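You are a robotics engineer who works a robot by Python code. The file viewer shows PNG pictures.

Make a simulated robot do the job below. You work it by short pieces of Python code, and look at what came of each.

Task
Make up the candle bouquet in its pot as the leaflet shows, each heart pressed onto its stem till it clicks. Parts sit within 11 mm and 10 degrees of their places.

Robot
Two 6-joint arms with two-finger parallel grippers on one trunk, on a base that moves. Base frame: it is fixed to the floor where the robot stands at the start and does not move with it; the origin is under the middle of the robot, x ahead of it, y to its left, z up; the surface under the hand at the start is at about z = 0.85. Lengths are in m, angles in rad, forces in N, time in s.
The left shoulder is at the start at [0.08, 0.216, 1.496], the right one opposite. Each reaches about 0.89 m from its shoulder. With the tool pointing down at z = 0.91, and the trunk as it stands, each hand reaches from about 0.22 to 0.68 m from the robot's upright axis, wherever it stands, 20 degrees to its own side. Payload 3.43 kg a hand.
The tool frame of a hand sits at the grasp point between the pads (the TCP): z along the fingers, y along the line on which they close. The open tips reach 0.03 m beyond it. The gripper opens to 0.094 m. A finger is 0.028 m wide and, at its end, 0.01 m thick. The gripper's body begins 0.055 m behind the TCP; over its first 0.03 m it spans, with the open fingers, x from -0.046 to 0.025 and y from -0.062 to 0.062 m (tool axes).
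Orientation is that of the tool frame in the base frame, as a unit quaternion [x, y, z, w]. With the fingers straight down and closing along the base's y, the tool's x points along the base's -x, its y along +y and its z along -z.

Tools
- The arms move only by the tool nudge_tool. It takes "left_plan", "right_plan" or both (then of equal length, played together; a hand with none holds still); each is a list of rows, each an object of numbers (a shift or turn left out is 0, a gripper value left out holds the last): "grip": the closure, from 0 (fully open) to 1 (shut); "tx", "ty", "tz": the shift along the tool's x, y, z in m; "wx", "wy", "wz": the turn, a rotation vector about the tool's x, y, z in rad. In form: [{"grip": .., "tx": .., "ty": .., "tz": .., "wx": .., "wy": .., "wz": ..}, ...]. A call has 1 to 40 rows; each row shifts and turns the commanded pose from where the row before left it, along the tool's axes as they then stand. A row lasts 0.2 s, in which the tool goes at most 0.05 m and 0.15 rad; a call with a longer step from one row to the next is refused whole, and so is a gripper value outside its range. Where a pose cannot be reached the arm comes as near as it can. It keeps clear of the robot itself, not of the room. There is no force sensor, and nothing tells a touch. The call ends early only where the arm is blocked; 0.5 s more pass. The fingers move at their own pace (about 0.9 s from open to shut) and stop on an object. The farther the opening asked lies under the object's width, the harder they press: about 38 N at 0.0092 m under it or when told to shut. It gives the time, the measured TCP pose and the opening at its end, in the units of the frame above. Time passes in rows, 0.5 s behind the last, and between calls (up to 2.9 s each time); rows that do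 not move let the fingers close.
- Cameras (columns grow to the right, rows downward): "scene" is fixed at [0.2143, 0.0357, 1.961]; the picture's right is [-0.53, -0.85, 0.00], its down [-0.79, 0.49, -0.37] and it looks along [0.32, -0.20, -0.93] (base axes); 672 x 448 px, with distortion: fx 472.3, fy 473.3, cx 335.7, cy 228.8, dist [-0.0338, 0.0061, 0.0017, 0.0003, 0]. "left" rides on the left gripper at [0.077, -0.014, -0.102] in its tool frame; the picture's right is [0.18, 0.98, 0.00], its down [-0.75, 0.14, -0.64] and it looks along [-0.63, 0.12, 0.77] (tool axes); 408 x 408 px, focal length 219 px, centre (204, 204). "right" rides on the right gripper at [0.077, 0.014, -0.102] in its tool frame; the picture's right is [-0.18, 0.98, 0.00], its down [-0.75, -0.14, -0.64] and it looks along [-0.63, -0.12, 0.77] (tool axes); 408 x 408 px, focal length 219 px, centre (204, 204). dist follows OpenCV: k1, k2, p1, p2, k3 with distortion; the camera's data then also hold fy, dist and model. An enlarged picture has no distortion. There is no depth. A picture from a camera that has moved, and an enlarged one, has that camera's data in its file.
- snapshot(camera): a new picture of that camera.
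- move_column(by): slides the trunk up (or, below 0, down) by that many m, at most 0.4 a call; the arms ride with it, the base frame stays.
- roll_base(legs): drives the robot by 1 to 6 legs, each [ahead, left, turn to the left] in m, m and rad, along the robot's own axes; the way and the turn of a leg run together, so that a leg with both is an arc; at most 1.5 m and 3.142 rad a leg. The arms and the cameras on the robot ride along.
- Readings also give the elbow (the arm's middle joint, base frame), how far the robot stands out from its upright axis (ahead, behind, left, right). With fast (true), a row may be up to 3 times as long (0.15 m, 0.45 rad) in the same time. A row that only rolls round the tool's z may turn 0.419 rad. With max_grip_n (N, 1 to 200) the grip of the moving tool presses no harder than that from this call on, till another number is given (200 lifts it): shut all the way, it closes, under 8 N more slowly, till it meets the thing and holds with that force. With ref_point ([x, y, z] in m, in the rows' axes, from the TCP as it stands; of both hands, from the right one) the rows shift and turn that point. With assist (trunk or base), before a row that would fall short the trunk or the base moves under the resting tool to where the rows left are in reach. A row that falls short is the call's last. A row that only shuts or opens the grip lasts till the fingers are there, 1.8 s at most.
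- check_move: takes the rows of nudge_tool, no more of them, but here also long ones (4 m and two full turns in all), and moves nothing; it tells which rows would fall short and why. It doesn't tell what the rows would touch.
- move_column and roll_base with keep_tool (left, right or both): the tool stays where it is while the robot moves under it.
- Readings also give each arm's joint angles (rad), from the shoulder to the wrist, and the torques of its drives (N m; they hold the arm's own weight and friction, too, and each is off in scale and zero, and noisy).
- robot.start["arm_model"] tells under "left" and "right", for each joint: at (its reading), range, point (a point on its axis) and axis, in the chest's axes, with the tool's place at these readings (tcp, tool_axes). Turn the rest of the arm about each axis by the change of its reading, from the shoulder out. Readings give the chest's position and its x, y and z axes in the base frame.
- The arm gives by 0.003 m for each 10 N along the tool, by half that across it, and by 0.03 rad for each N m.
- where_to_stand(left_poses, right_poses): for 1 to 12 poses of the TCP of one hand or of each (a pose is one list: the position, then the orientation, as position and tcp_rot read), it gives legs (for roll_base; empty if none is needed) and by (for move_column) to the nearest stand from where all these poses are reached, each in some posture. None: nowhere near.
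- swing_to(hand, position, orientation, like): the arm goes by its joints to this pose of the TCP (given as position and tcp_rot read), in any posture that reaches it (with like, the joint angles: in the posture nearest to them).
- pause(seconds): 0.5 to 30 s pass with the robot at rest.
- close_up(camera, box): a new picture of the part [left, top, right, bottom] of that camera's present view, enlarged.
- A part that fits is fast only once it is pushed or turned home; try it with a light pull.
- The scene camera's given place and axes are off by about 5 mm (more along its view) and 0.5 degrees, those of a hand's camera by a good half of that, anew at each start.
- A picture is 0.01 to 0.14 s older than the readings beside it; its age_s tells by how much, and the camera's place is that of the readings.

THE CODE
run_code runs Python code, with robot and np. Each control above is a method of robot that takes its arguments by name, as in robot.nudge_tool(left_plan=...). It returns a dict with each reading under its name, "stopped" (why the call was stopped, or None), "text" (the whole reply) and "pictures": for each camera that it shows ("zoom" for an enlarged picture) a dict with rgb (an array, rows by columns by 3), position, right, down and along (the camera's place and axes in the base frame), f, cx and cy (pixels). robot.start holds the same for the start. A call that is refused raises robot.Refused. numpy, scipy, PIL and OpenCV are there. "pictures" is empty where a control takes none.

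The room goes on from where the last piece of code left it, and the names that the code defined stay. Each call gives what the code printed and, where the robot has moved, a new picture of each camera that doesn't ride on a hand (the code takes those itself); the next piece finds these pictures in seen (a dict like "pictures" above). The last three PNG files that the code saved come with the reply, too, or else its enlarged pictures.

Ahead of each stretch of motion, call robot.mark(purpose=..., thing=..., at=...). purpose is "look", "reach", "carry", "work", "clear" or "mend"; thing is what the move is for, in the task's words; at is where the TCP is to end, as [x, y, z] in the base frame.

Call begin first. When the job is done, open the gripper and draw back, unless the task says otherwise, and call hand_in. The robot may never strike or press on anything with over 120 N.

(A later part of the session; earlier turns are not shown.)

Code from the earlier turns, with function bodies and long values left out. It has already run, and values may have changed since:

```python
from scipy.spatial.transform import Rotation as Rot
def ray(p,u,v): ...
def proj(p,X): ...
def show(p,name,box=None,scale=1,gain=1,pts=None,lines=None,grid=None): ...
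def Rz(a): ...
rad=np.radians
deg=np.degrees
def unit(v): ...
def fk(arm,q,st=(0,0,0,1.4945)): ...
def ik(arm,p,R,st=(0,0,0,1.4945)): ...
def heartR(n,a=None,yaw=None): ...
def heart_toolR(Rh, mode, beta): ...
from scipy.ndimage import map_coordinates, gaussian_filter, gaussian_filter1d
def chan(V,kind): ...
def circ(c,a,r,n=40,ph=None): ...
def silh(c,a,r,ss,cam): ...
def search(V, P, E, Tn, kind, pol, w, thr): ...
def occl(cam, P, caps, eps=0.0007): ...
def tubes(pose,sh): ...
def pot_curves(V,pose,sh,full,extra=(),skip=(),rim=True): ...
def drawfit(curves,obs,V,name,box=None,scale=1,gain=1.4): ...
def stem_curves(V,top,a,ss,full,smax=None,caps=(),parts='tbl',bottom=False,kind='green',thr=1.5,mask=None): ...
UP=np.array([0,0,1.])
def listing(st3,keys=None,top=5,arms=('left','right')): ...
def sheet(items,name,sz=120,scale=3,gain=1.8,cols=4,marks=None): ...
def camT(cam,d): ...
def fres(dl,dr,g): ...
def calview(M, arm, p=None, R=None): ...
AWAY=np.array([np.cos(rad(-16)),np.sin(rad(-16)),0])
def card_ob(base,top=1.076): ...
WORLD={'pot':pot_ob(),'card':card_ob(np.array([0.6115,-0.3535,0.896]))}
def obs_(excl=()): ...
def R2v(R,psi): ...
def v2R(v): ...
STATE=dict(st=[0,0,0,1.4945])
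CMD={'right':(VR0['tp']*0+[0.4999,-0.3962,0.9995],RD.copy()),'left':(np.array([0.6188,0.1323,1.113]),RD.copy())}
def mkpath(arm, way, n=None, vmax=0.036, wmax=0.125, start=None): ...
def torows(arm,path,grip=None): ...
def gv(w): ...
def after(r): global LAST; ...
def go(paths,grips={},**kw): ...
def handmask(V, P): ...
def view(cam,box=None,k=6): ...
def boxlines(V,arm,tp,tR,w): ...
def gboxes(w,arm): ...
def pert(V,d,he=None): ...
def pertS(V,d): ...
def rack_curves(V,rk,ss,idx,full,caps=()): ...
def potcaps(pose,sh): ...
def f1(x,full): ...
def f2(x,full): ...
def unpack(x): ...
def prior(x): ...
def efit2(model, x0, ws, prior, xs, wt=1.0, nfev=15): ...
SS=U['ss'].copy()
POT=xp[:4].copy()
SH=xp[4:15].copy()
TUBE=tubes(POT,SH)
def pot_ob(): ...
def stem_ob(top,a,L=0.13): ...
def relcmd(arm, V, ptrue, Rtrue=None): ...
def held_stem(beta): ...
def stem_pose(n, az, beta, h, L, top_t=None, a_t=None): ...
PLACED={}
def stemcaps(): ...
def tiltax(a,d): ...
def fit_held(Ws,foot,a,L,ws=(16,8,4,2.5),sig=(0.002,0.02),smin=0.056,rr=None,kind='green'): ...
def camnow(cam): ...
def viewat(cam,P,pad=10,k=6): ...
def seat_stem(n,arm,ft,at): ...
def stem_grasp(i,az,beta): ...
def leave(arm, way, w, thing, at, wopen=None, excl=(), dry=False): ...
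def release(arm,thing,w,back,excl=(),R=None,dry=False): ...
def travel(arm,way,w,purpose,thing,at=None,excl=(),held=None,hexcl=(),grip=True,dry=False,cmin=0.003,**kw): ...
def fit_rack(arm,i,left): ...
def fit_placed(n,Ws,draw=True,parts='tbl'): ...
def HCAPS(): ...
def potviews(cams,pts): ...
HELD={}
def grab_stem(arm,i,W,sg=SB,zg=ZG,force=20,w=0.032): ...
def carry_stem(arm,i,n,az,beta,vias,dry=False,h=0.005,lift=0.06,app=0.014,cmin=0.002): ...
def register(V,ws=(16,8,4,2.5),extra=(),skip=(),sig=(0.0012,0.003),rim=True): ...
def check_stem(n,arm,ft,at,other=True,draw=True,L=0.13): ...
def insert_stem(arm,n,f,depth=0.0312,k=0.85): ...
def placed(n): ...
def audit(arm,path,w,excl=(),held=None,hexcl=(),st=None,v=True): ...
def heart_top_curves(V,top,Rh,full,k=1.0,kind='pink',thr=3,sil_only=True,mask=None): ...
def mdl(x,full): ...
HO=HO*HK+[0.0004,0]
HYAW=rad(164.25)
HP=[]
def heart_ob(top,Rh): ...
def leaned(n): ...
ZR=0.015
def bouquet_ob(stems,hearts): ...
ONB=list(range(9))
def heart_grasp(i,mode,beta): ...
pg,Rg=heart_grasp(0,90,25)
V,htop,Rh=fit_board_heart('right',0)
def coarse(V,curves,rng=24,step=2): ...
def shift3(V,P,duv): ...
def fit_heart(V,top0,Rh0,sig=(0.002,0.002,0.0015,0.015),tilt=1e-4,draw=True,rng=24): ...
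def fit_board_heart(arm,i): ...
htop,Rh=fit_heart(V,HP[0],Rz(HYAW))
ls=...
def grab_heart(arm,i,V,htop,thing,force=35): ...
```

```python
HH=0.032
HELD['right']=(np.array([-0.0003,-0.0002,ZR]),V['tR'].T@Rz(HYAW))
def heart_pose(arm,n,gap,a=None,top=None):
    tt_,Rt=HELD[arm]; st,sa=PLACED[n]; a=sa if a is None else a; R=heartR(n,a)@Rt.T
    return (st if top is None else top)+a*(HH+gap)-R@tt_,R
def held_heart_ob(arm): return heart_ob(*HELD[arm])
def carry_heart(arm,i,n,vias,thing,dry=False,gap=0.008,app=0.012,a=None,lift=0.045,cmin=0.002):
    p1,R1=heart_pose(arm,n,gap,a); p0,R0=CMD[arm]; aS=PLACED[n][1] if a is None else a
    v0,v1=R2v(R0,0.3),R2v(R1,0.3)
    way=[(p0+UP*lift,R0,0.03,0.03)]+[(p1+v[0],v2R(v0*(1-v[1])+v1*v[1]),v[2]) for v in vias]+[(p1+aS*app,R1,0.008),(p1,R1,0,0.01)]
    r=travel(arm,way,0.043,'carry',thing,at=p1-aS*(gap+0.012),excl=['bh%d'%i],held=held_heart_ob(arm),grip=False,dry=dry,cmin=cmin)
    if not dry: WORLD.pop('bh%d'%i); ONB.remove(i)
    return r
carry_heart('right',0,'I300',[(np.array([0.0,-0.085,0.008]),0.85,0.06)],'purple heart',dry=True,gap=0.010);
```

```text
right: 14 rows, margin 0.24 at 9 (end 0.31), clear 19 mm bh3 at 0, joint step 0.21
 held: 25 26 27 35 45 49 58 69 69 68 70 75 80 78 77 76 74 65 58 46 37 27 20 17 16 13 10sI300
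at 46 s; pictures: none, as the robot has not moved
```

```python
carry_heart('right',0,'I300',[(np.array([0.0,-0.085,0.008]),0.85,0.06)],'purple heart',gap=0.010)
def heart_views(n,arm='right',other=True):
    st,sa=PLACED[n]; V=view(arm,[95,0,305,215]); ht=V['tp']+V['tR']@HELD[arm][0]; ha=V['tR']@HELD[arm][1][:,2]
    ex=HCAPS()+[(ht-ha*0.021,ht+ha*0.001,0.025),(ht-ha*0.034,ht,0.011)]
    Ws=[register(V,extra=ex)]
    if other:
        o='left' if arm=='right' else 'right'
        Vo=viewat(o,np.array([T for T,_ in TUBE.values()]+[ht+d*0.03 for d in (UP,AWAY,-AWAY)]+[POT[:3]]),8); Ws.append(register(Vo,extra=ex,rim=False))
    return Ws
Ws=heart_views('I300')
show(Ws[0],'a.png',gain=1.4,scale=0.9,grid=100); show(Ws[1],'b.png',gain=1.4,scale=1.2,grid=100)
q=proj(Ws[1],PLACED['I300'][0]+UP*0.012); show(Ws[1],'c.png',box=[q[0]-130,q[1]-100,q[0]+130,q[1]+130],gain=1.7,scale=4,grid=20)
```

```text
right: 14 rows, margin 0.24 at 9 (end 0.31), clear 19 mm bh3 at 0, joint step 0.21
 held: 25 26 27 35 45 49 58 69 69 68 70 75 80 78 77 76 74 65 58 46 37 27 20 17 16 13 10sI300
right t 49.1 at [0.4473, -0.0111, 1.1531] err mm [-0.7 -0.4  0.4] mrad [12.  3. -1.] grip 0.0417 chest z 1.4972
n 532 of 1040 median 0.45 inl 0.97
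right pose fix [ 0.4  0.1  0.1 -2.6  0.9  0.9]
n 518 of 920 median 0.29 inl 0.88
left pose fix [-0.1 -0.8  1.   1.6 -1.4 -0.6]
at 49 s; pictures: scene, a.png, b.png, c.png
```

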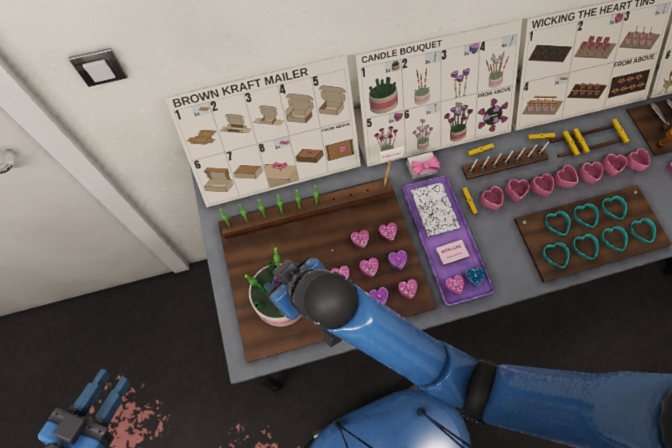

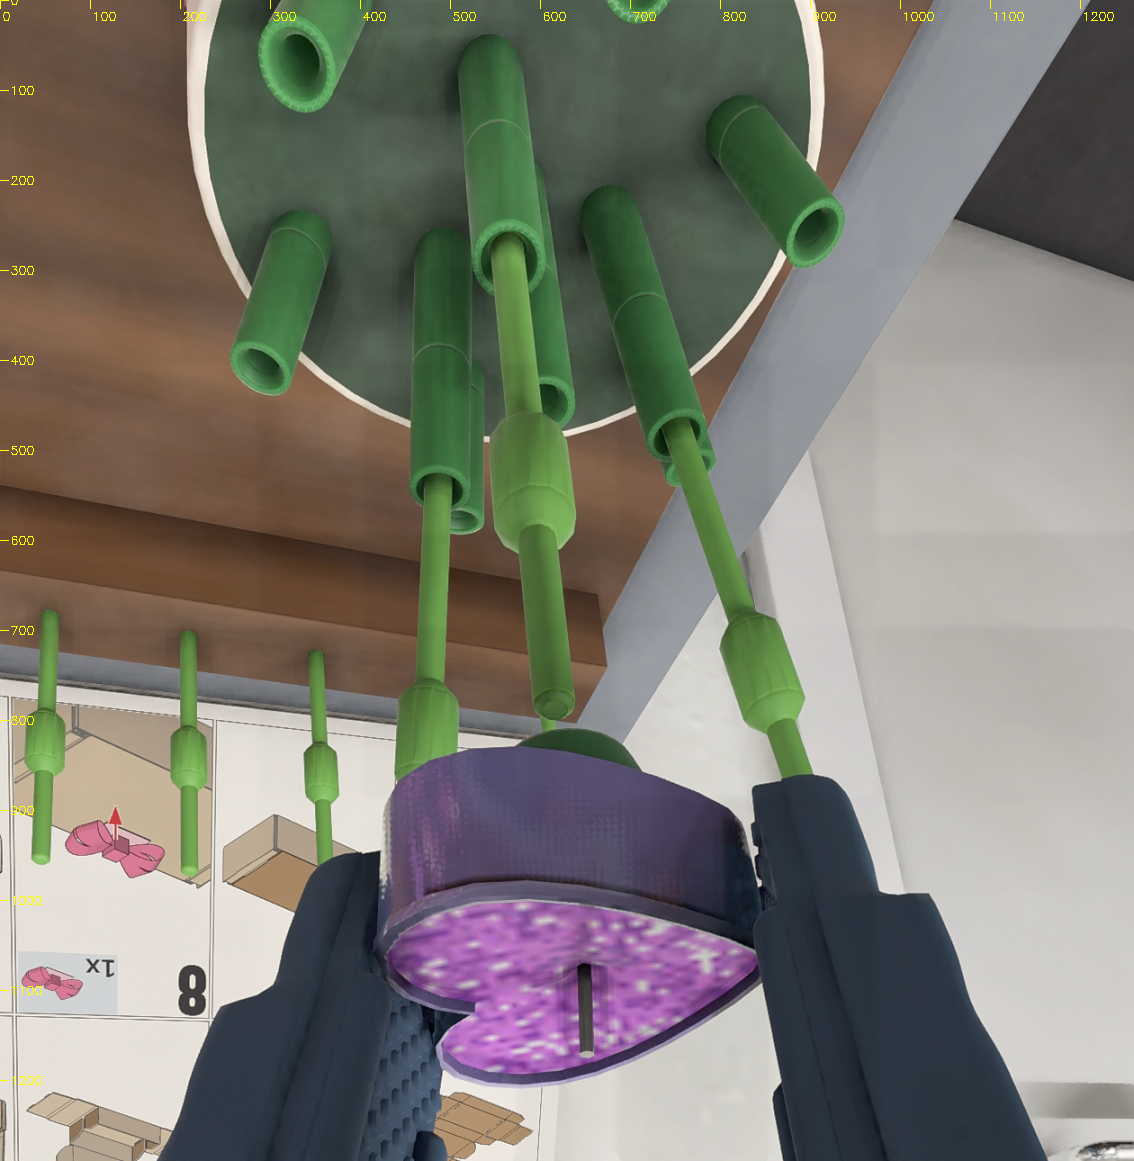

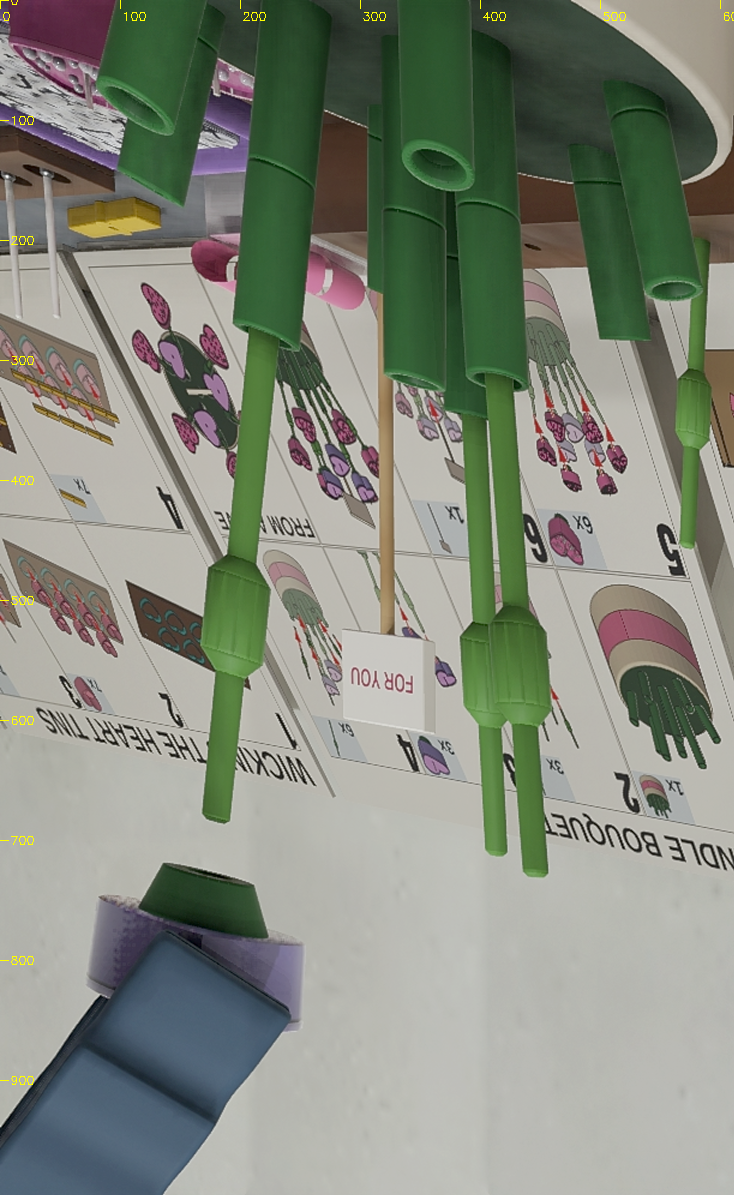

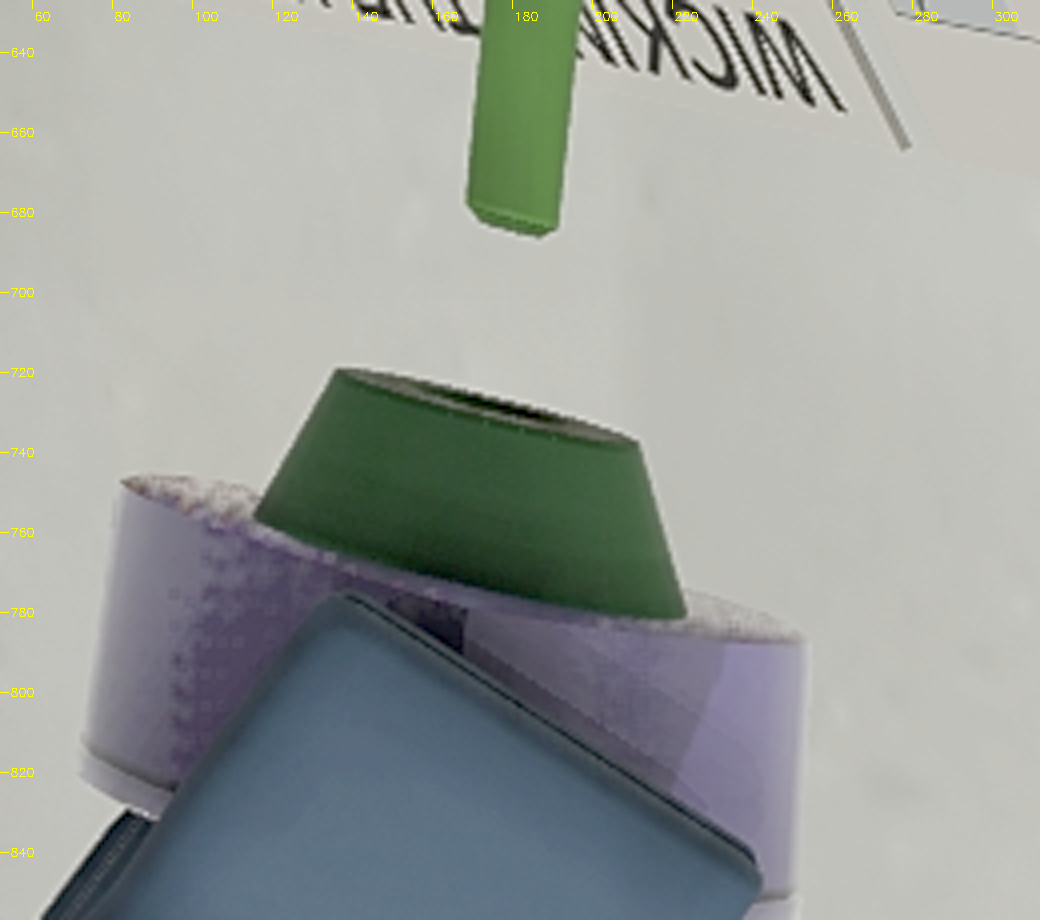

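```python
# heart shape: [height to the boss's foot, foot radius, cone slope, boss x offset]
HS=np.array([0.031,0.0095,0.36,0.0])
def heart_solid_hidden(cam,P,top,Rh):
    # sight lines through the tin (a prism of the heart's outline)
    from matplotlib.path import Path
    return None
HPoly=None
def in_poly(Q,poly):
    x,y=Q[...,0],Q[...,1]; ins=np.zeros(x.shape,bool)
    for (x0,y0),(x1,y1) in zip(poly,np.roll(poly,-1,0)):
        if y0!=y1: ins^=((y0>y)!=(y1>y))&(x<(x1-x0)*(y-y0)/(y1-y0)+x0)
    return ins
def tin_hides(cam,P,top,Rh,k=1.0):
    o=Rh.T@(cam-top); X=(P-top)@Rh; D=o-X; D/=np.linalg.norm(D,axis=1,keepdims=True)
    Q=X[:,None]+D[:,None]*np.linspace(0.001,0.12,120)[None,:,None]
    return (in_poly(Q,HO*k)&(Q[...,2]<0.0005)&(Q[...,2]>-0.0208)).any(1)
def boss_curves(V,top,Rh,hs,full):
    a=Rh[:,2]; c=top-a*hs[0]+Rh[:,0]*hs[3]; cam=V['position']; d=cam-c; dp=d-a*(d@a); D=np.linalg.norm(dp); u=dp/D; v=np.cross(a,u)
    cs=np.clip((hs[1]+hs[2]*(d@a))/D,-0.99,0.99); sn=np.sqrt(1-cs*cs); s=np.linspace(0.0008,0.009,12)[:,None]; out=[]
    vis=lambda P:(~handmask(V,P)&~tin_hides(cam,P,top,Rh,0.975)&~occl(cam,P,stemcaps()+HCAPS())) if full else None
    for sg in (1,-1):
        e=u*cs+v*sn*sg; P=c+a*s+e*(hs[1]+hs[2]*s); out.append((V,P,np.tile(e,(12,1)),np.tile(unit(a+e*hs[2]),(12,1)),'green' if (d@a)>0 else 'lum',-1 if (d@a)>0 else 1,1.5,vis(P)))
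    P,E,Tn=circ(c,a,hs[1],60); vv=vis(P)
    if d@a>0: out.append((V,P,E,Tn,'green',-1,1.5,vv&(E@u>cs+0.1) if full else None))
    else: out.append((V,P,E,Tn,'lum',1,3,vv&(E@u<-0.3) if full else None))
    return out
def fit_heart_held(Ws,arm,shape=False,draw=True):
    W=Ws[0]; top0=W['tp']+W['tR']@HELD[arm][0]; Rh0=W['tR']@HELD[arm][1]
    def pose(x): return top0+x[:3],Rot.from_rotvec(Rh0@x[3:6]).as_matrix()@Rh0
    def mdl(x,full):
        top,Rh=pose(x); hs=HS+x[6:10] if shape else HS
        c=heart_top_curves(W,top,Rh,full)[0]; far=(c[2]*(W['position']-c[1])).sum(1)<0
        out=[c[:4]+('green',1,1.5,c[7]&far if full else None)]
        for V in Ws: out+=boss_curves(V,top,Rh,hs,full)
        return out
    sg=np.r_[[0.0008]*3,0.012,0.008,0.012,0.002,0.001,0.05,0.001][:10 if shape else 6]
    x,sd,obs=efit2(mdl,np.zeros(len(sg)),(9,5,3),lambda x:x/sg,1e-3,wt=0.7)
    print('held heart fix',(x*1000).round(1),'sd',(sd*1000).round(1))
    if draw:
        for V,nm in zip(Ws,('a.png','b.png')): drawfit(mdl(x,False),obs,V,nm)
    return (*pose(x),x)
top,Rh,x=fit_heart_held(Ws,'right',shape=True); print(HS+x[6:])
st,sa=fit_placed('I300',Ws,draw=False)
hs=HS+x[6:]; c=top-Rh[:,2]*hs[0]+Rh[:,0]*hs[3]; d=c-st; print('gap',d@sa*1000,'side',(d-sa*(d@sa))*1000,'angle',deg(np.cross(Rh[:,2],sa)),'yaw err',deg(Rot.from_matrix(Rh@heartR('I300',sa).T).as_rotvec()))
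```

```text
n 73 of 228 median 0.11 inl 0.96
held heart fix [-0.3 -0.3 -1.   0.7  1.4  5.4 -1.7 -0.5 -4.9  0.1] sd [ 0.1  0.3  0.1  5.9  7.1 11.   0.1  0.1 24.8  0.3]
[0.0293 0.009  0.3551 0.0001]
n 229 of 448 median 0.32 inl 0.97
I300 top above mouth 99.8 side [-1.05 -0.21 -0.13] lean deg 0.39 sd [0.08 0.05 0.13 1.12 0.84]
gap 11.725452845850869 side [-0.2834  0.5123 -0.0199] angle [-0.4421 -0.2859 -0.0635] yaw err [0.4305 0.2826 0.1593]
at 49 s; pictures: a.png, b.png
```

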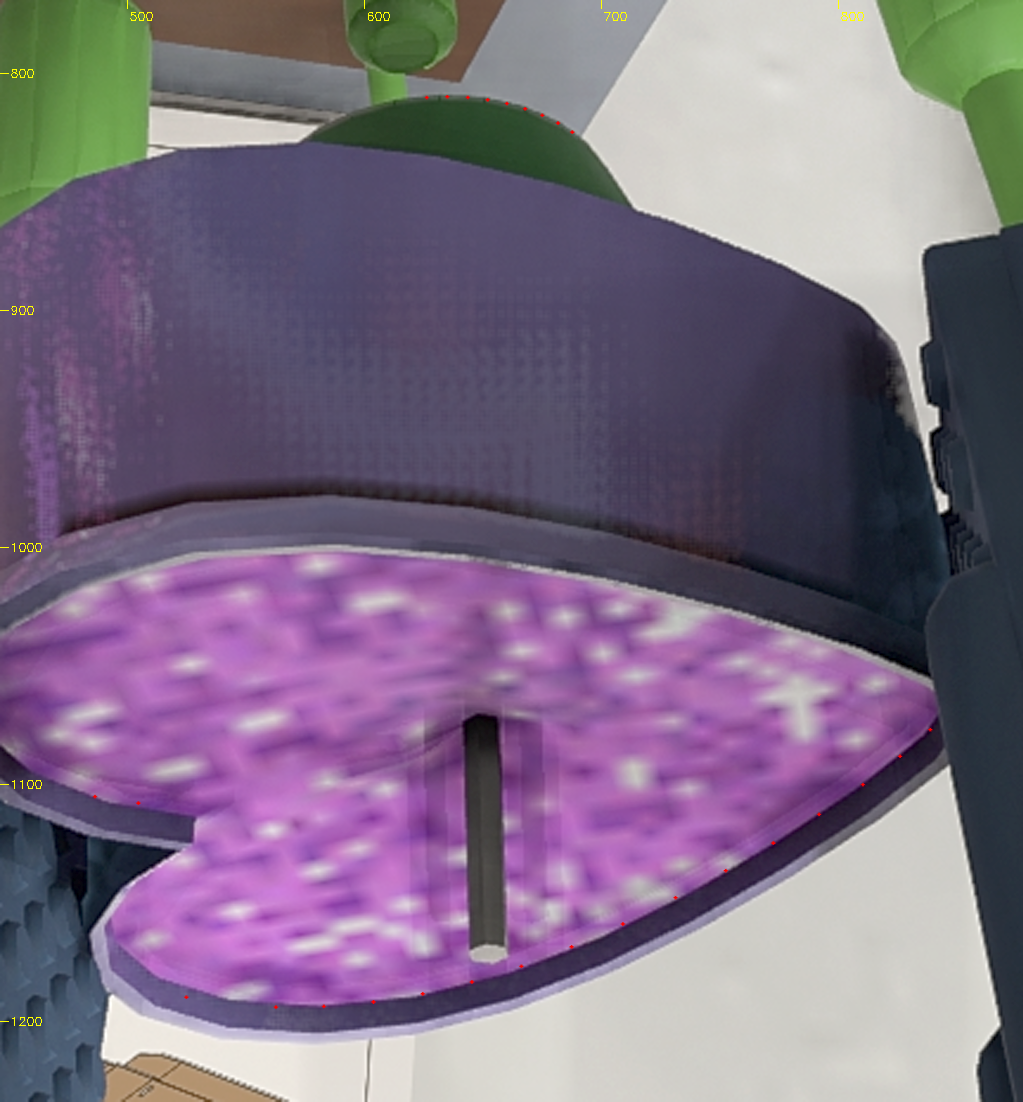

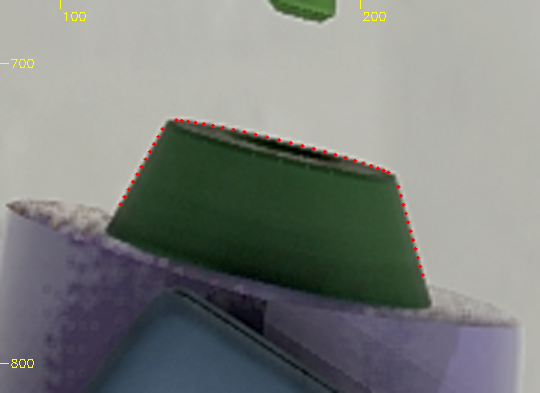

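```python
HS=np.array([0.031,0.009,0.355,0.0]); HH=0.031
def fit_heart_held(Ws,arm,draw=True):
    W=Ws[0]; top0=W['tp']+W['tR']@HELD[arm][0]; Rh0=W['tR']@HELD[arm][1]
    def pose(x): return top0+x[:3],Rot.from_rotvec(Rh0@np.r_[x[3:5],0]).as_matrix()@Rh0
    def mdl(x,full):
        out=[]
        for V in Ws: out+=boss_curves(V,*pose(x),HS,full)
        return out
    sg=np.r_[[0.0007]*3,0.01,0.008]
    x,sd,obs=efit2(mdl,np.zeros(5),(9,5,3),lambda x:x/sg,1e-3,wt=0.7)
    print('held heart fix',(x*1000).round(1),'sd',(sd*1000).round(1))
    return (*pose(x),mdl(x,False),obs)
def force(arm,t0,r=None,at=None):
    r=r or LAST; q=np.array(r[arm+'_joint angles']); p0,R0,*_=fk(arm,q,STATE['st']); off=R0.T@((at if at is not None else p0)-p0); J=[]
    for j in (0,1,3,4,5):
        q2=q.copy(); q2[j]+=1e-5; p,R,*_=fk(arm,q2,STATE['st']); J.append((p+R@off-p0-R0@off)/1e-5)
    dt=(np.array(r[arm+'_joint torques'])-t0)[[0,1,3,4,5]]; w=1/np.array([0.5,0.6,0.4,0.25,0.25])
    return np.linalg.lstsq(np.array(J)*w[:,None],dt*w,rcond=None)[0]
top,Rh,cv,obs=fit_heart_held(Ws,'right'); c=top-Rh[:,2]*HH; d=c-st; gap=d@sa; side=d-sa*gap; print(gap,side*1000)
PLACED['I300']=(st,sa); HELD['right']=(Ws[0]['tR'].T@(top-Ws[0]['tp']),Ws[0]['tR'].T@Rh)
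T0q=np.array(LAST['right_joint torques'])
pc,Rc=CMD['right']; pa=pc-side*0.85-sa*(gap-0.001); pb=pa-sa*0.012
robot.mark(purpose='work',thing='purple heart',at=pb.tolist())
go({'right':mkpath('right',[(pa,Rc,0.001,0.006),(pb,Rc,0,0.004)])}); print('force on heart',force('right',T0q,at=top).round(1))
def seat_heart(n,arm='right',other=True):
    Ws=heart_views(n,arm,other); top,Rh,cv,obs=fit_heart_held(Ws,arm); T,aT=TUBE[n]
    keep=PLACED[n]
    try: st,sa=fit_placed(n,Ws,draw=False,parts='bl')
    except Exception as e: print(e); st,sa=keep
    c=top-Rh[:,2]*HH; d=c-st; print('boss below tip mm',round(-1000*d@sa,2),'side',((d-sa*(d@sa))*1000).round(2),'boss above mouth',round(1000*(c-T)@aT,2),'angle',deg(np.cross(Rh[:,2],sa)).round(2))
    for V,nm in zip(Ws,('a.png','b.png')):
        q=proj(V,st-sa*0.012); s=V['f']/np.linalg.norm(st-V['position'])*0.055
        show(V,nm,box=[q[0]-s*0.8,q[1]-s,q[0]+s*0.8,q[1]+s],scale=450/s,gain=1.5,pts=np.concatenate([proj(c_[0],c_[1])[o[2]] for c_,o in zip(cv,obs) if c_[0] is V]))
    return Ws,top,Rh,st,sa
out=seat_heart('I300')
```

```text
n 62 of 168 median 0.14 inl 0.98
held heart fix [-0.5 -0.2  0.7  1.   0.8] sd [0.2 0.2 0.1 8.  7.1]
0.011754318110388285 [-0.2569  0.4984 -0.0171]
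right t 50.3 at [0.4503, -0.0117, 1.1311] err mm [-0.7 -1.3  0.9] mrad [9. 3. 0.] grip 0.0417 chest z 1.4972
force on heart [ 1.   1.8 -3.5]
n 595 of 1040 median 0.49 inl 0.96
right pose fix [ 0.3 -0.9  0.7 -0.7  1.1 -1.4]
n 521 of 920 median 0.28 inl 0.87
left pose fix [-0.2 -0.8  1.1  1.7 -1.4 -0.3]
n 51 of 168 median 0.14 inl 0.98
held heart fix [-0.  -0.   0.  -0.7 -1. ] sd [0.2 0.2 0.1 7.8 7.3]
n 178 of 352 median 0.31 inl 0.98
I300 top above mouth 99.7 side [-0.85 -0.29 -0.11] lean deg 0.31 sd [0.16 0.09 0.13 2.01 1.47]
boss below tip mm 9.69 side [-0.09  0.22 -0.  ] boss above mouth 89.97 angle [-0.46 -0.23 -0.06]
at 50 s; pictures: scene, a.png, b.png
```

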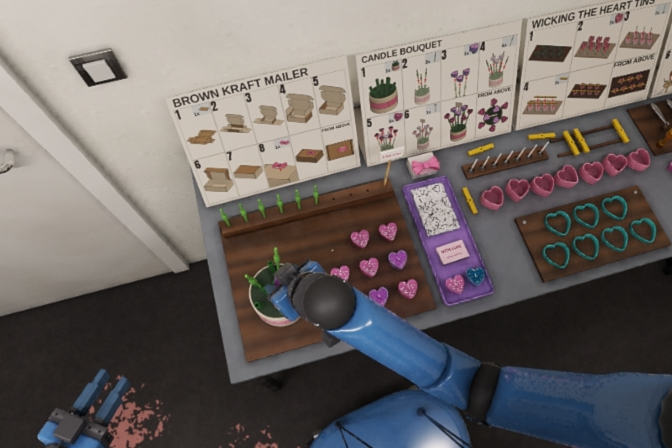

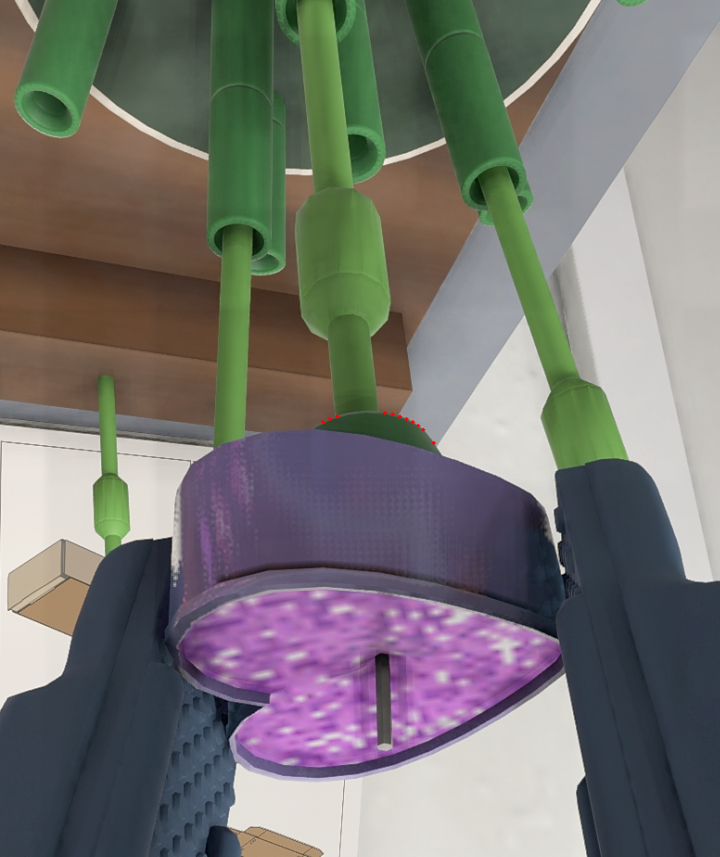

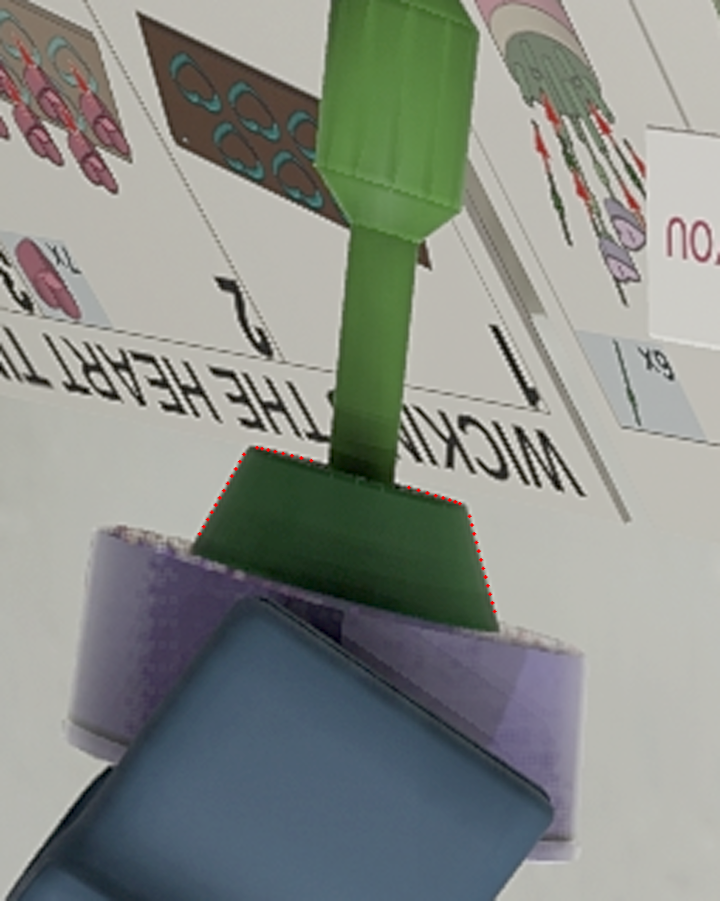

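```python
pc,Rc=CMD['right']; pb=pc-sa*0.004
go({'right':mkpath('right',[(pb,Rc,0,0.002)])}); print('force on heart',force('right',T0q,at=top).round(1))
out=seat_heart('I300')
```

```text
right t 51.3 at [0.4509, -0.0098, 1.1308] err mm [-0.6  0.5  4.6] mrad [ 4. -4.  0.] grip 0.0417 chest z 1.4953
force on heart [ 3.5  1.6 -8.4]
n 590 of 1040 median 0.49 inl 0.96
right pose fix [ 2.1  0.6  0.2 -0.2 -0.5  1.8]
n 521 of 920 median 0.28 inl 0.87
left pose fix [ 1.2 -0.9  1.7 -0.3 -1.  -0.2]
n 52 of 168 median 0.18 inl 0.92
held heart fix [-0.2 -0.1  0.1  0.8 -1. ] sd [0.2 0.2 0.1 8.  7.3]
n 177 of 352 median 0.3 inl 1.0
I300 top above mouth 99.5 side [-1.44  0.09 -0.17] lean deg 0.58 sd [0.16 0.09 0.13 1.99 1.45]
boss below tip mm 10.7 side [ 0.09 -0.02  0.01] boss above mouth 88.79 angle [-0.25 -0.17 -0.04]
at 51 s; pictures: scene, a.png, b.png
```

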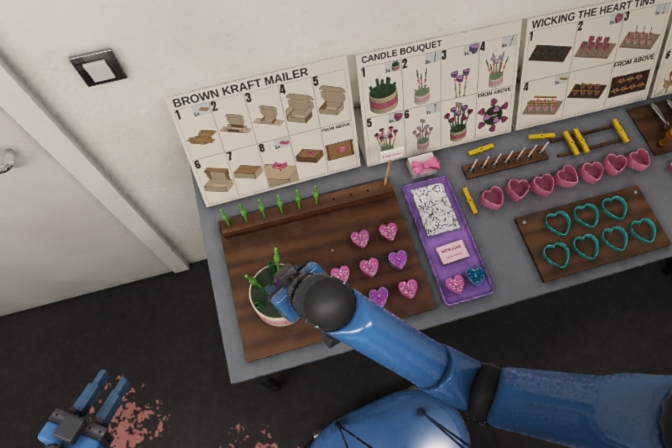

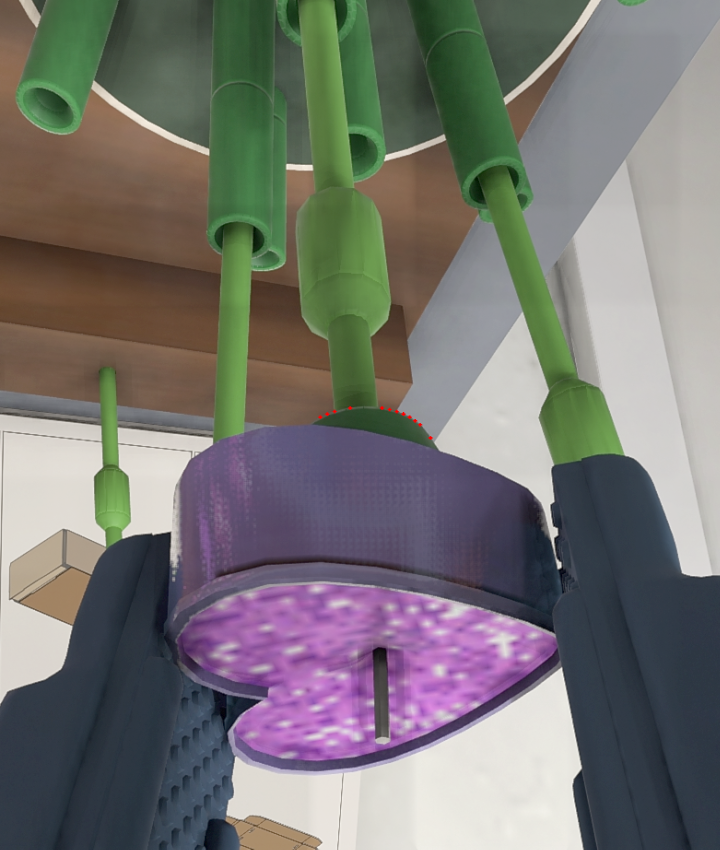

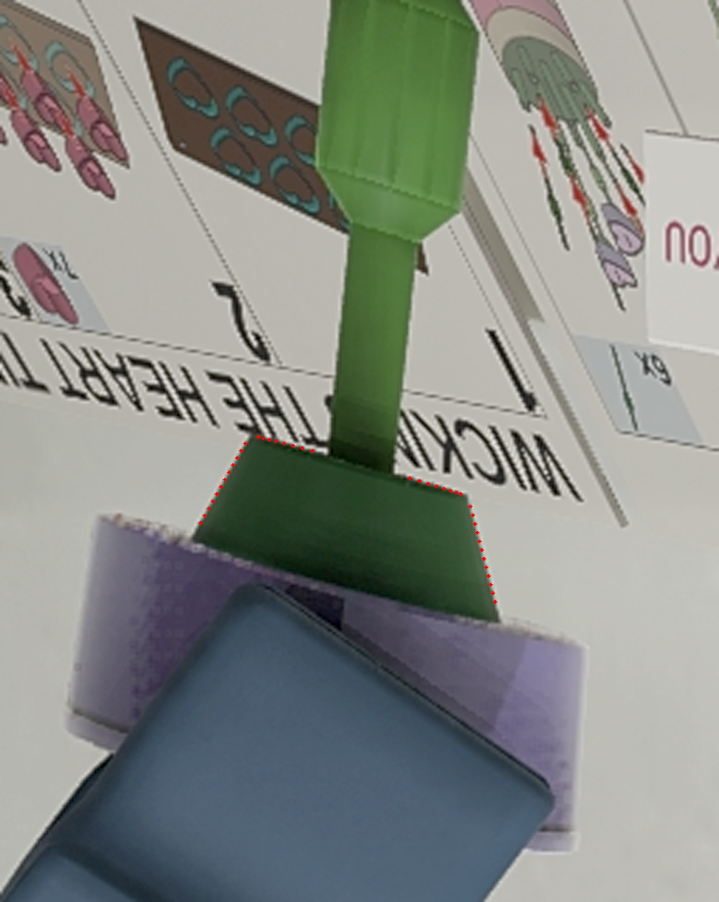

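```python
pc,Rc=CMD['right']; pb=pc-sa*0.005
go({'right':mkpath('right',[(pb,Rc,0,0.0025)])}); print('force on heart',force('right',T0q,at=top).round(1))
out=seat_heart('I300')
```

```text
right t 52.0 at [0.4505, -0.0098, 1.1306] err mm [-1.6  0.3  9.3] mrad [ 3. -8. -2.] grip 0.0417 chest z 1.4958
force on heart [  4.2   2.6 -16.8]
n 589 of 1040 median 0.47 inl 0.95
right pose fix [ 0.1  0.7 -0.4 -0.9  2.1  0.2]
n 521 of 920 median 0.31 inl 0.9
left pose fix [ 1.1 -0.1  0.2 -0.   0.2  0.1]
n 52 of 168 median 0.14 inl 0.9
held heart fix [-0.  -0.   0.  -1.1 -1. ] sd [0.2 0.2 0.1 7.9 7.4]
n 177 of 352 median 0.29 inl 0.99
I300 top above mouth 99.2 side [-1.63  0.14 -0.19] lean deg 0.7 sd [0.16 0.1  0.13 2.02 1.47]
boss below tip mm 10.65 side [0.09 0.05 0.01] boss above mouth 88.58 angle [-0.3   0.06 -0.04]
at 52 s; pictures: scene, a.png, b.png
```

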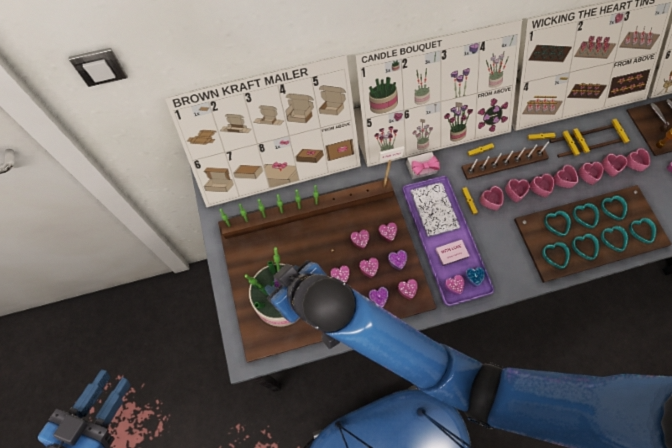

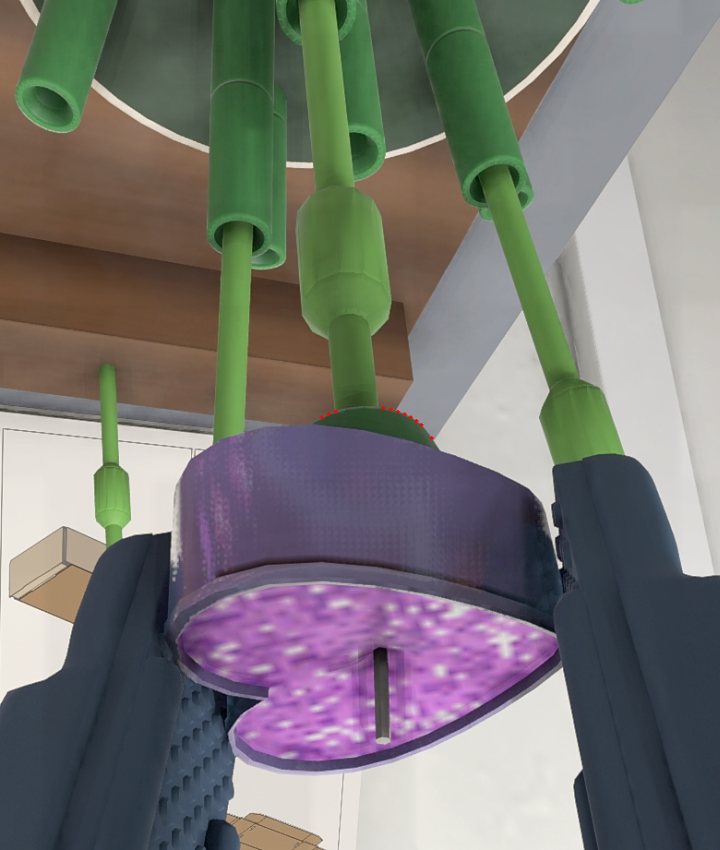

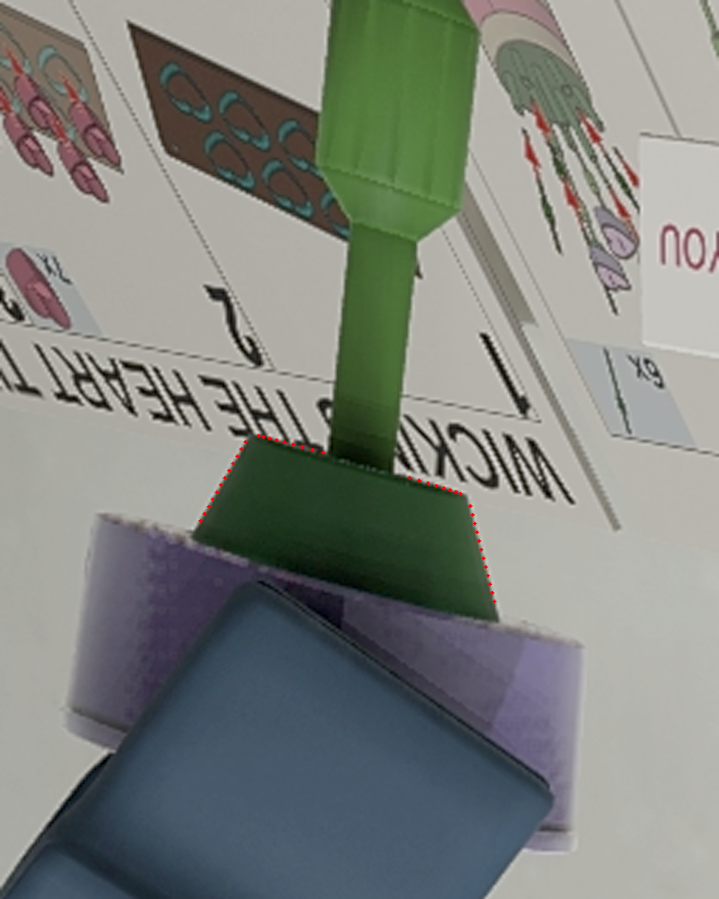

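```python
pc,Rc=CMD['right']; pb=pc+sa*0.0135
go({'right':mkpath('right',[(pb,Rc,0,0.005)])}); print('force on heart',force('right',T0q,at=top).round(1))
def fit_placed(n,Ws,draw=True,parts='tbl',rise=0.0,srise=0.001):
    top0,a0=PLACED[n]; T,aT=TUBE[n]; keep=PLACED.pop(n); caps=potcaps(POT,SH)+stemcaps()+list(HCAPS()); PLACED[n]=keep
    def st(x): 
        a=tiltax(a0,x[3:5]); return top0+x[:3]+a0*rise,a
    def mdl(x,full):
        out=[]
        for W in Ws:
            out+=stem_curves(W,*st(x),SS,full,smax=0.099,caps=caps,thr=2,parts=parts)+cone_curves(W,*st(x),full,caps)
        return out
    def pr(x):
        top,a=st(x); foot=top-a*0.13-T; m=top-a*0.105-T
        return np.r_[(foot-aT*(foot@aT))/0.0004,(foot@aT+0.0302-rise)/srise,(m-aT*(m@aT))/0.0005]
    x,sd,obs=efit2(mdl,np.zeros(5),(14,7,4,2.5),pr,1e-3,wt=0.7)
    top,a=st(x); d=top-T; print(n,'top above mouth',round(d@aT*1000,1),'side',((d-aT*(d@aT))*1000).round(2),'lean deg',deg(np.linalg.norm(np.cross(a,aT))).round(2),'sd',(sd*1000).round(2))
    if draw:
        for W,nm in zip(Ws,('b.png','c.png')): drawfit(mdl(x,False),obs,W,nm)
    return top,a
def cone_curves(V,top,a0,full,caps):
    out=[]; cam=V['position']; hc=0.0040; k=(SS[1]-0.0031)/hc
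    for a,c in ((-a0,top-a0*(SS[2]-hc)),(a0,top-a0*(SS[3]+hc))):
        d=cam-c; dp=d-a*(d@a); D=np.linalg.norm(dp); u=dp/D; v=np.cross(a,u); c0=(0.0031+k*(d@a))/D; cs=np.clip(c0,-0.9,0.9); sn=np.sqrt(1-cs*cs); s=np.linspace(0.0012,hc-0.0006,6)[:,None]
        for sg in (1,-1):
            e=u*cs+v*sn*sg; P=c+a*s+e*(0.0031+k*s)
            out.append((V,P,np.tile(e,(6,1)),np.tile(unit(a+e*k),(6,1)),'green',-1,2,(~handmask(V,P)&~occl(cam,P,caps)&(abs(c0)<0.45)) if full else None))
    return out
def seat_heart(n,arm='right',other=True,rise=0.0):
    Ws=heart_views(n,arm,other); top,Rh,cv,obs=fit_heart_held(Ws,arm); T,aT=TUBE[n]
    st,sa=fit_placed(n,Ws,draw=False,parts='bl',rise=rise,srise=0.003)
    c=top-Rh[:,2]*HH; d=c-st; print('>> boss below tip mm',round(-1000*d@sa,2),'side',((d-sa*(d@sa))*1000).round(2),'boss above mouth',round(1000*(c-T)@aT,2),'angle',deg(np.cross(Rh[:,2],sa)).round(2))
    for V,nm in zip(Ws,('a.png','b.png')):
        q=proj(V,st-sa*0.022); s=V['f']/np.linalg.norm(st-V['position'])*0.055
        show(V,nm,box=[q[0]-s*0.8,q[1]-s,q[0]+s*0.8,q[1]+s],scale=400/s,gain=1.5,pts=np.concatenate([proj(c_[0],c_[1])[o[2]] for c_,o in zip(cv,obs) if c_[0] is V]+[proj(c_[0],c_[1]) for c_ in cone_curves(V,st,sa,False,[])]))
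    return Ws,top,Rh,st,sa
out=seat_heart('I300',rise=0.002)
```

```text
right t 53.1 at [0.4509, -0.0116, 1.1363] err mm [ 0.4 -1.1  1.6] mrad [2. 2. 2.] grip 0.0417 chest z 1.4943
force on heart [-0.6  0.4  0.7]
n 582 of 1040 median 0.47 inl 0.95
right pose fix [ 0.6  0.6  0.8 -1.  -1.1  1.6]
n 521 of 920 median 0.3 inl 0.88
left pose fix [ 1.4  0.1  0.9  0.1 -0.5 -0.2]
n 52 of 168 median 0.14 inl 0.98
held heart fix [ 0.2  0.1 -0.1 -0.2 -0.7] sd [0.2 0.2 0.1 7.8 7.3]
n 203 of 400 median 0.31 inl 0.98
I300 top above mouth 105.1 side [-0.83 -0.2  -0.1 ] lean deg 0.29 sd [0.13 0.1  0.09 1.77 1.41]
>> boss below tip mm 10.53 side [0.04 0.13 0.01] boss above mouth 94.54 angle [-0.14 -0.09 -0.02]
at 53 s; pictures: scene, a.png, b.png
```

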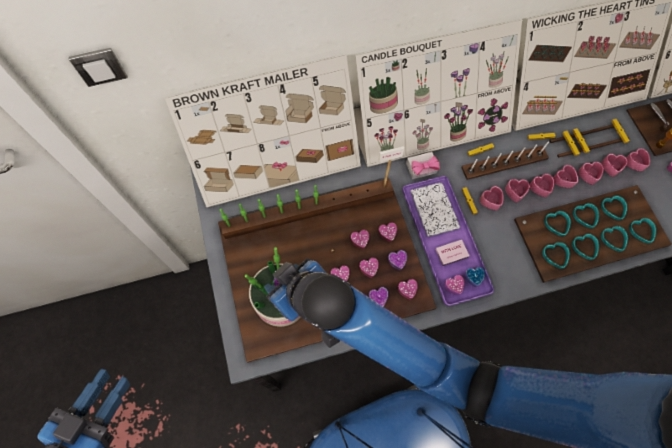

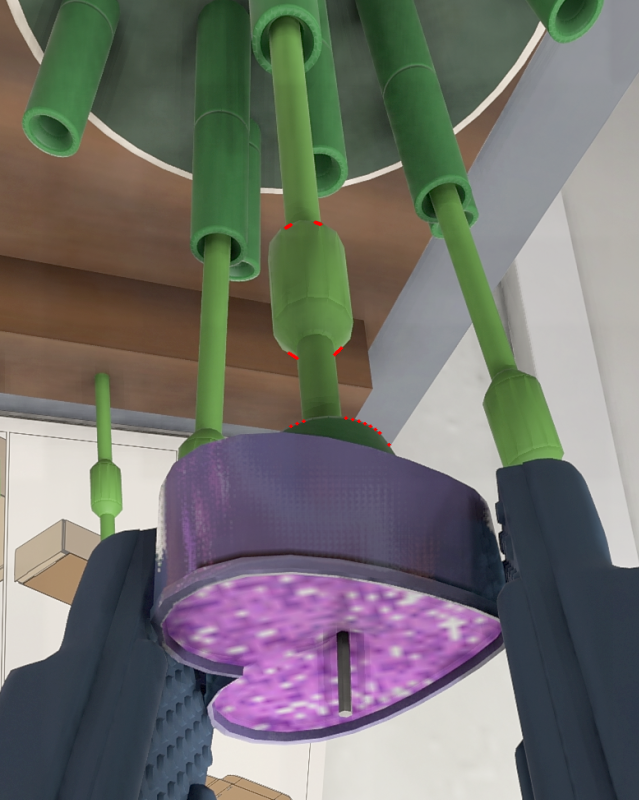

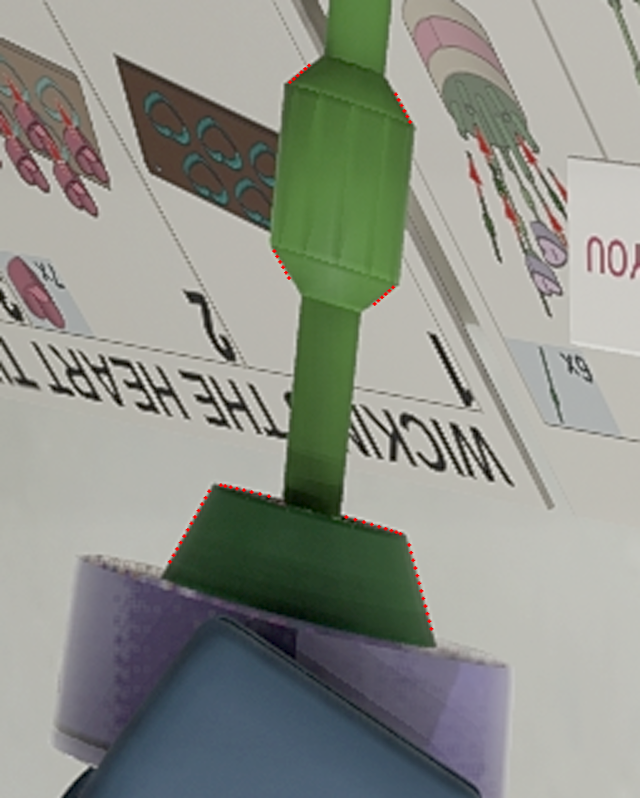

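```python
HEARTS={}
def HCAPS(): return [c for top,Rh in HEARTS.values() for c in ((top-Rh[:,2]*0.021,top+Rh[:,2]*0.001,0.0255),(top-Rh[:,2]*0.032,top,0.012))]
def setdown(arm,n,thing,down,sa,back=0.042):
    pc,Rc=CMD[arm]; pb=pc-sa*down
    robot.mark(purpose='work',thing=thing,at=pb.tolist())
    go({arm:mkpath(arm,[(pb,Rc,0,0.004)])}); print('force',force(arm,T0q).round(1))
    st,a=leaned(n); PLACED[n]=(st,a); WORLD.pop('s'+n,None)
    release(arm,thing,0.057,-Rc[:,2]*back)
    HEARTS[n]=(st+a*0.0204,heartR(n,a)); WORLD['s'+n]=stem_ob(st,a); WORLD['h'+n]=heart_ob(*HEARTS[n])
setdown('right','I300','purple heart',0.0075,sa)
pg,Rg=heart_grasp(5,-90,33)
P=travel('right',[(np.array([0.40,-0.13,1.14]),v2R(0.75*R2v(CMD['right'][1],0.3)+0.25*R2v(Rg,0)),0.08),(pg-Rg[:,2]*0.085+UP*0.02,Rg,0.03),(pg-Rg[:,2]*0.04,Rg)],0.057,'reach','purple heart',at=pg,dry=True)
print(np.array([ik('right',p,R,STATE['st'])[0] for p,R in P]).round(2))
```

```text
right t 53.9 at [0.4507, -0.0104, 1.1305] err mm [-0.7 -0.1  3.3] mrad [ 4.  0. -2.] grip 0.0417 chest z 1.496
force [ 1.2  1.6 -4.8]
right: 4 rows, margin 0.27 at 3 (end 0.27), clear 48 mm sI180 at 0, joint step 0.05
right t 55.7 at [0.4291, -0.0165, 1.1639] err mm [-0.4 -0.6  1.3] mrad [ 4.  0. -2.] grip 0.0565 chest z 1.4951
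right: 22 rows, margin -0.01 at 11 (end 0.23), clear 9 mm hI300 at 14, joint step 0.13
[[-0.76  0.26  0.    2.03 -0.2  -1.76  0.31]
 [-0.73  0.25  0.    2.05 -0.2  -1.79  0.35]
 [-0.7   0.23  0.    2.08 -0.19 -1.84  0.42]
 [-0.66  0.2   0.    2.1  -0.19 -1.89  0.49]
 [-0.62  0.19  0.    2.11 -0.2  -1.94  0.56]
 [-0.59  0.18  0.    2.1  -0.21 -1.97  0.64]
 [-0.57  0.18  0.    2.08 -0.23 -1.99  0.73]
 [-0.55  0.19  0.    2.04 -0.24 -2.    0.82]
 [-0.54  0.2   0.    1.98 -0.27 -2.01  0.92]
 [-0.53  0.22  0.    1.93 -0.29 -2.01  1.02]
 [-0.52  0.23  0.    1.87 -0.31 -2.01  1.12]
 [-0.51  0.25  0.    1.81 -0.34 -2.02  1.22]
 [-0.5   0.26  0.    1.75 -0.36 -2.01  1.33]
 [-0.49  0.28  0.    1.68 -0.38 -2.01  1.43]
 [-0.48  0.3   0.    1.61 -0.41 -2.    1.54]
 [-0.48  0.32  0.    1.54 -0.43 -2.    1.65]
 [-0.47  0.34  0.    1.46 -0.46 -1.99  1.76]
 [-0.46  0.37  0.    1.37 -0.48 -1.97  1.88]
 [-0.45  0.4   0.    1.26 -0.5  -1.94  2.  ]
 [-0.42  0.39  0.    1.17 -0.5  -1.86  2.06]
 [-0.41  0.39  0.    1.12 -0.5  -1.8   2.07]
 [-0.41  0.39  0.    1.1  -0.5  -1.78  2.08]]
at 56 s; pictures: scene
```

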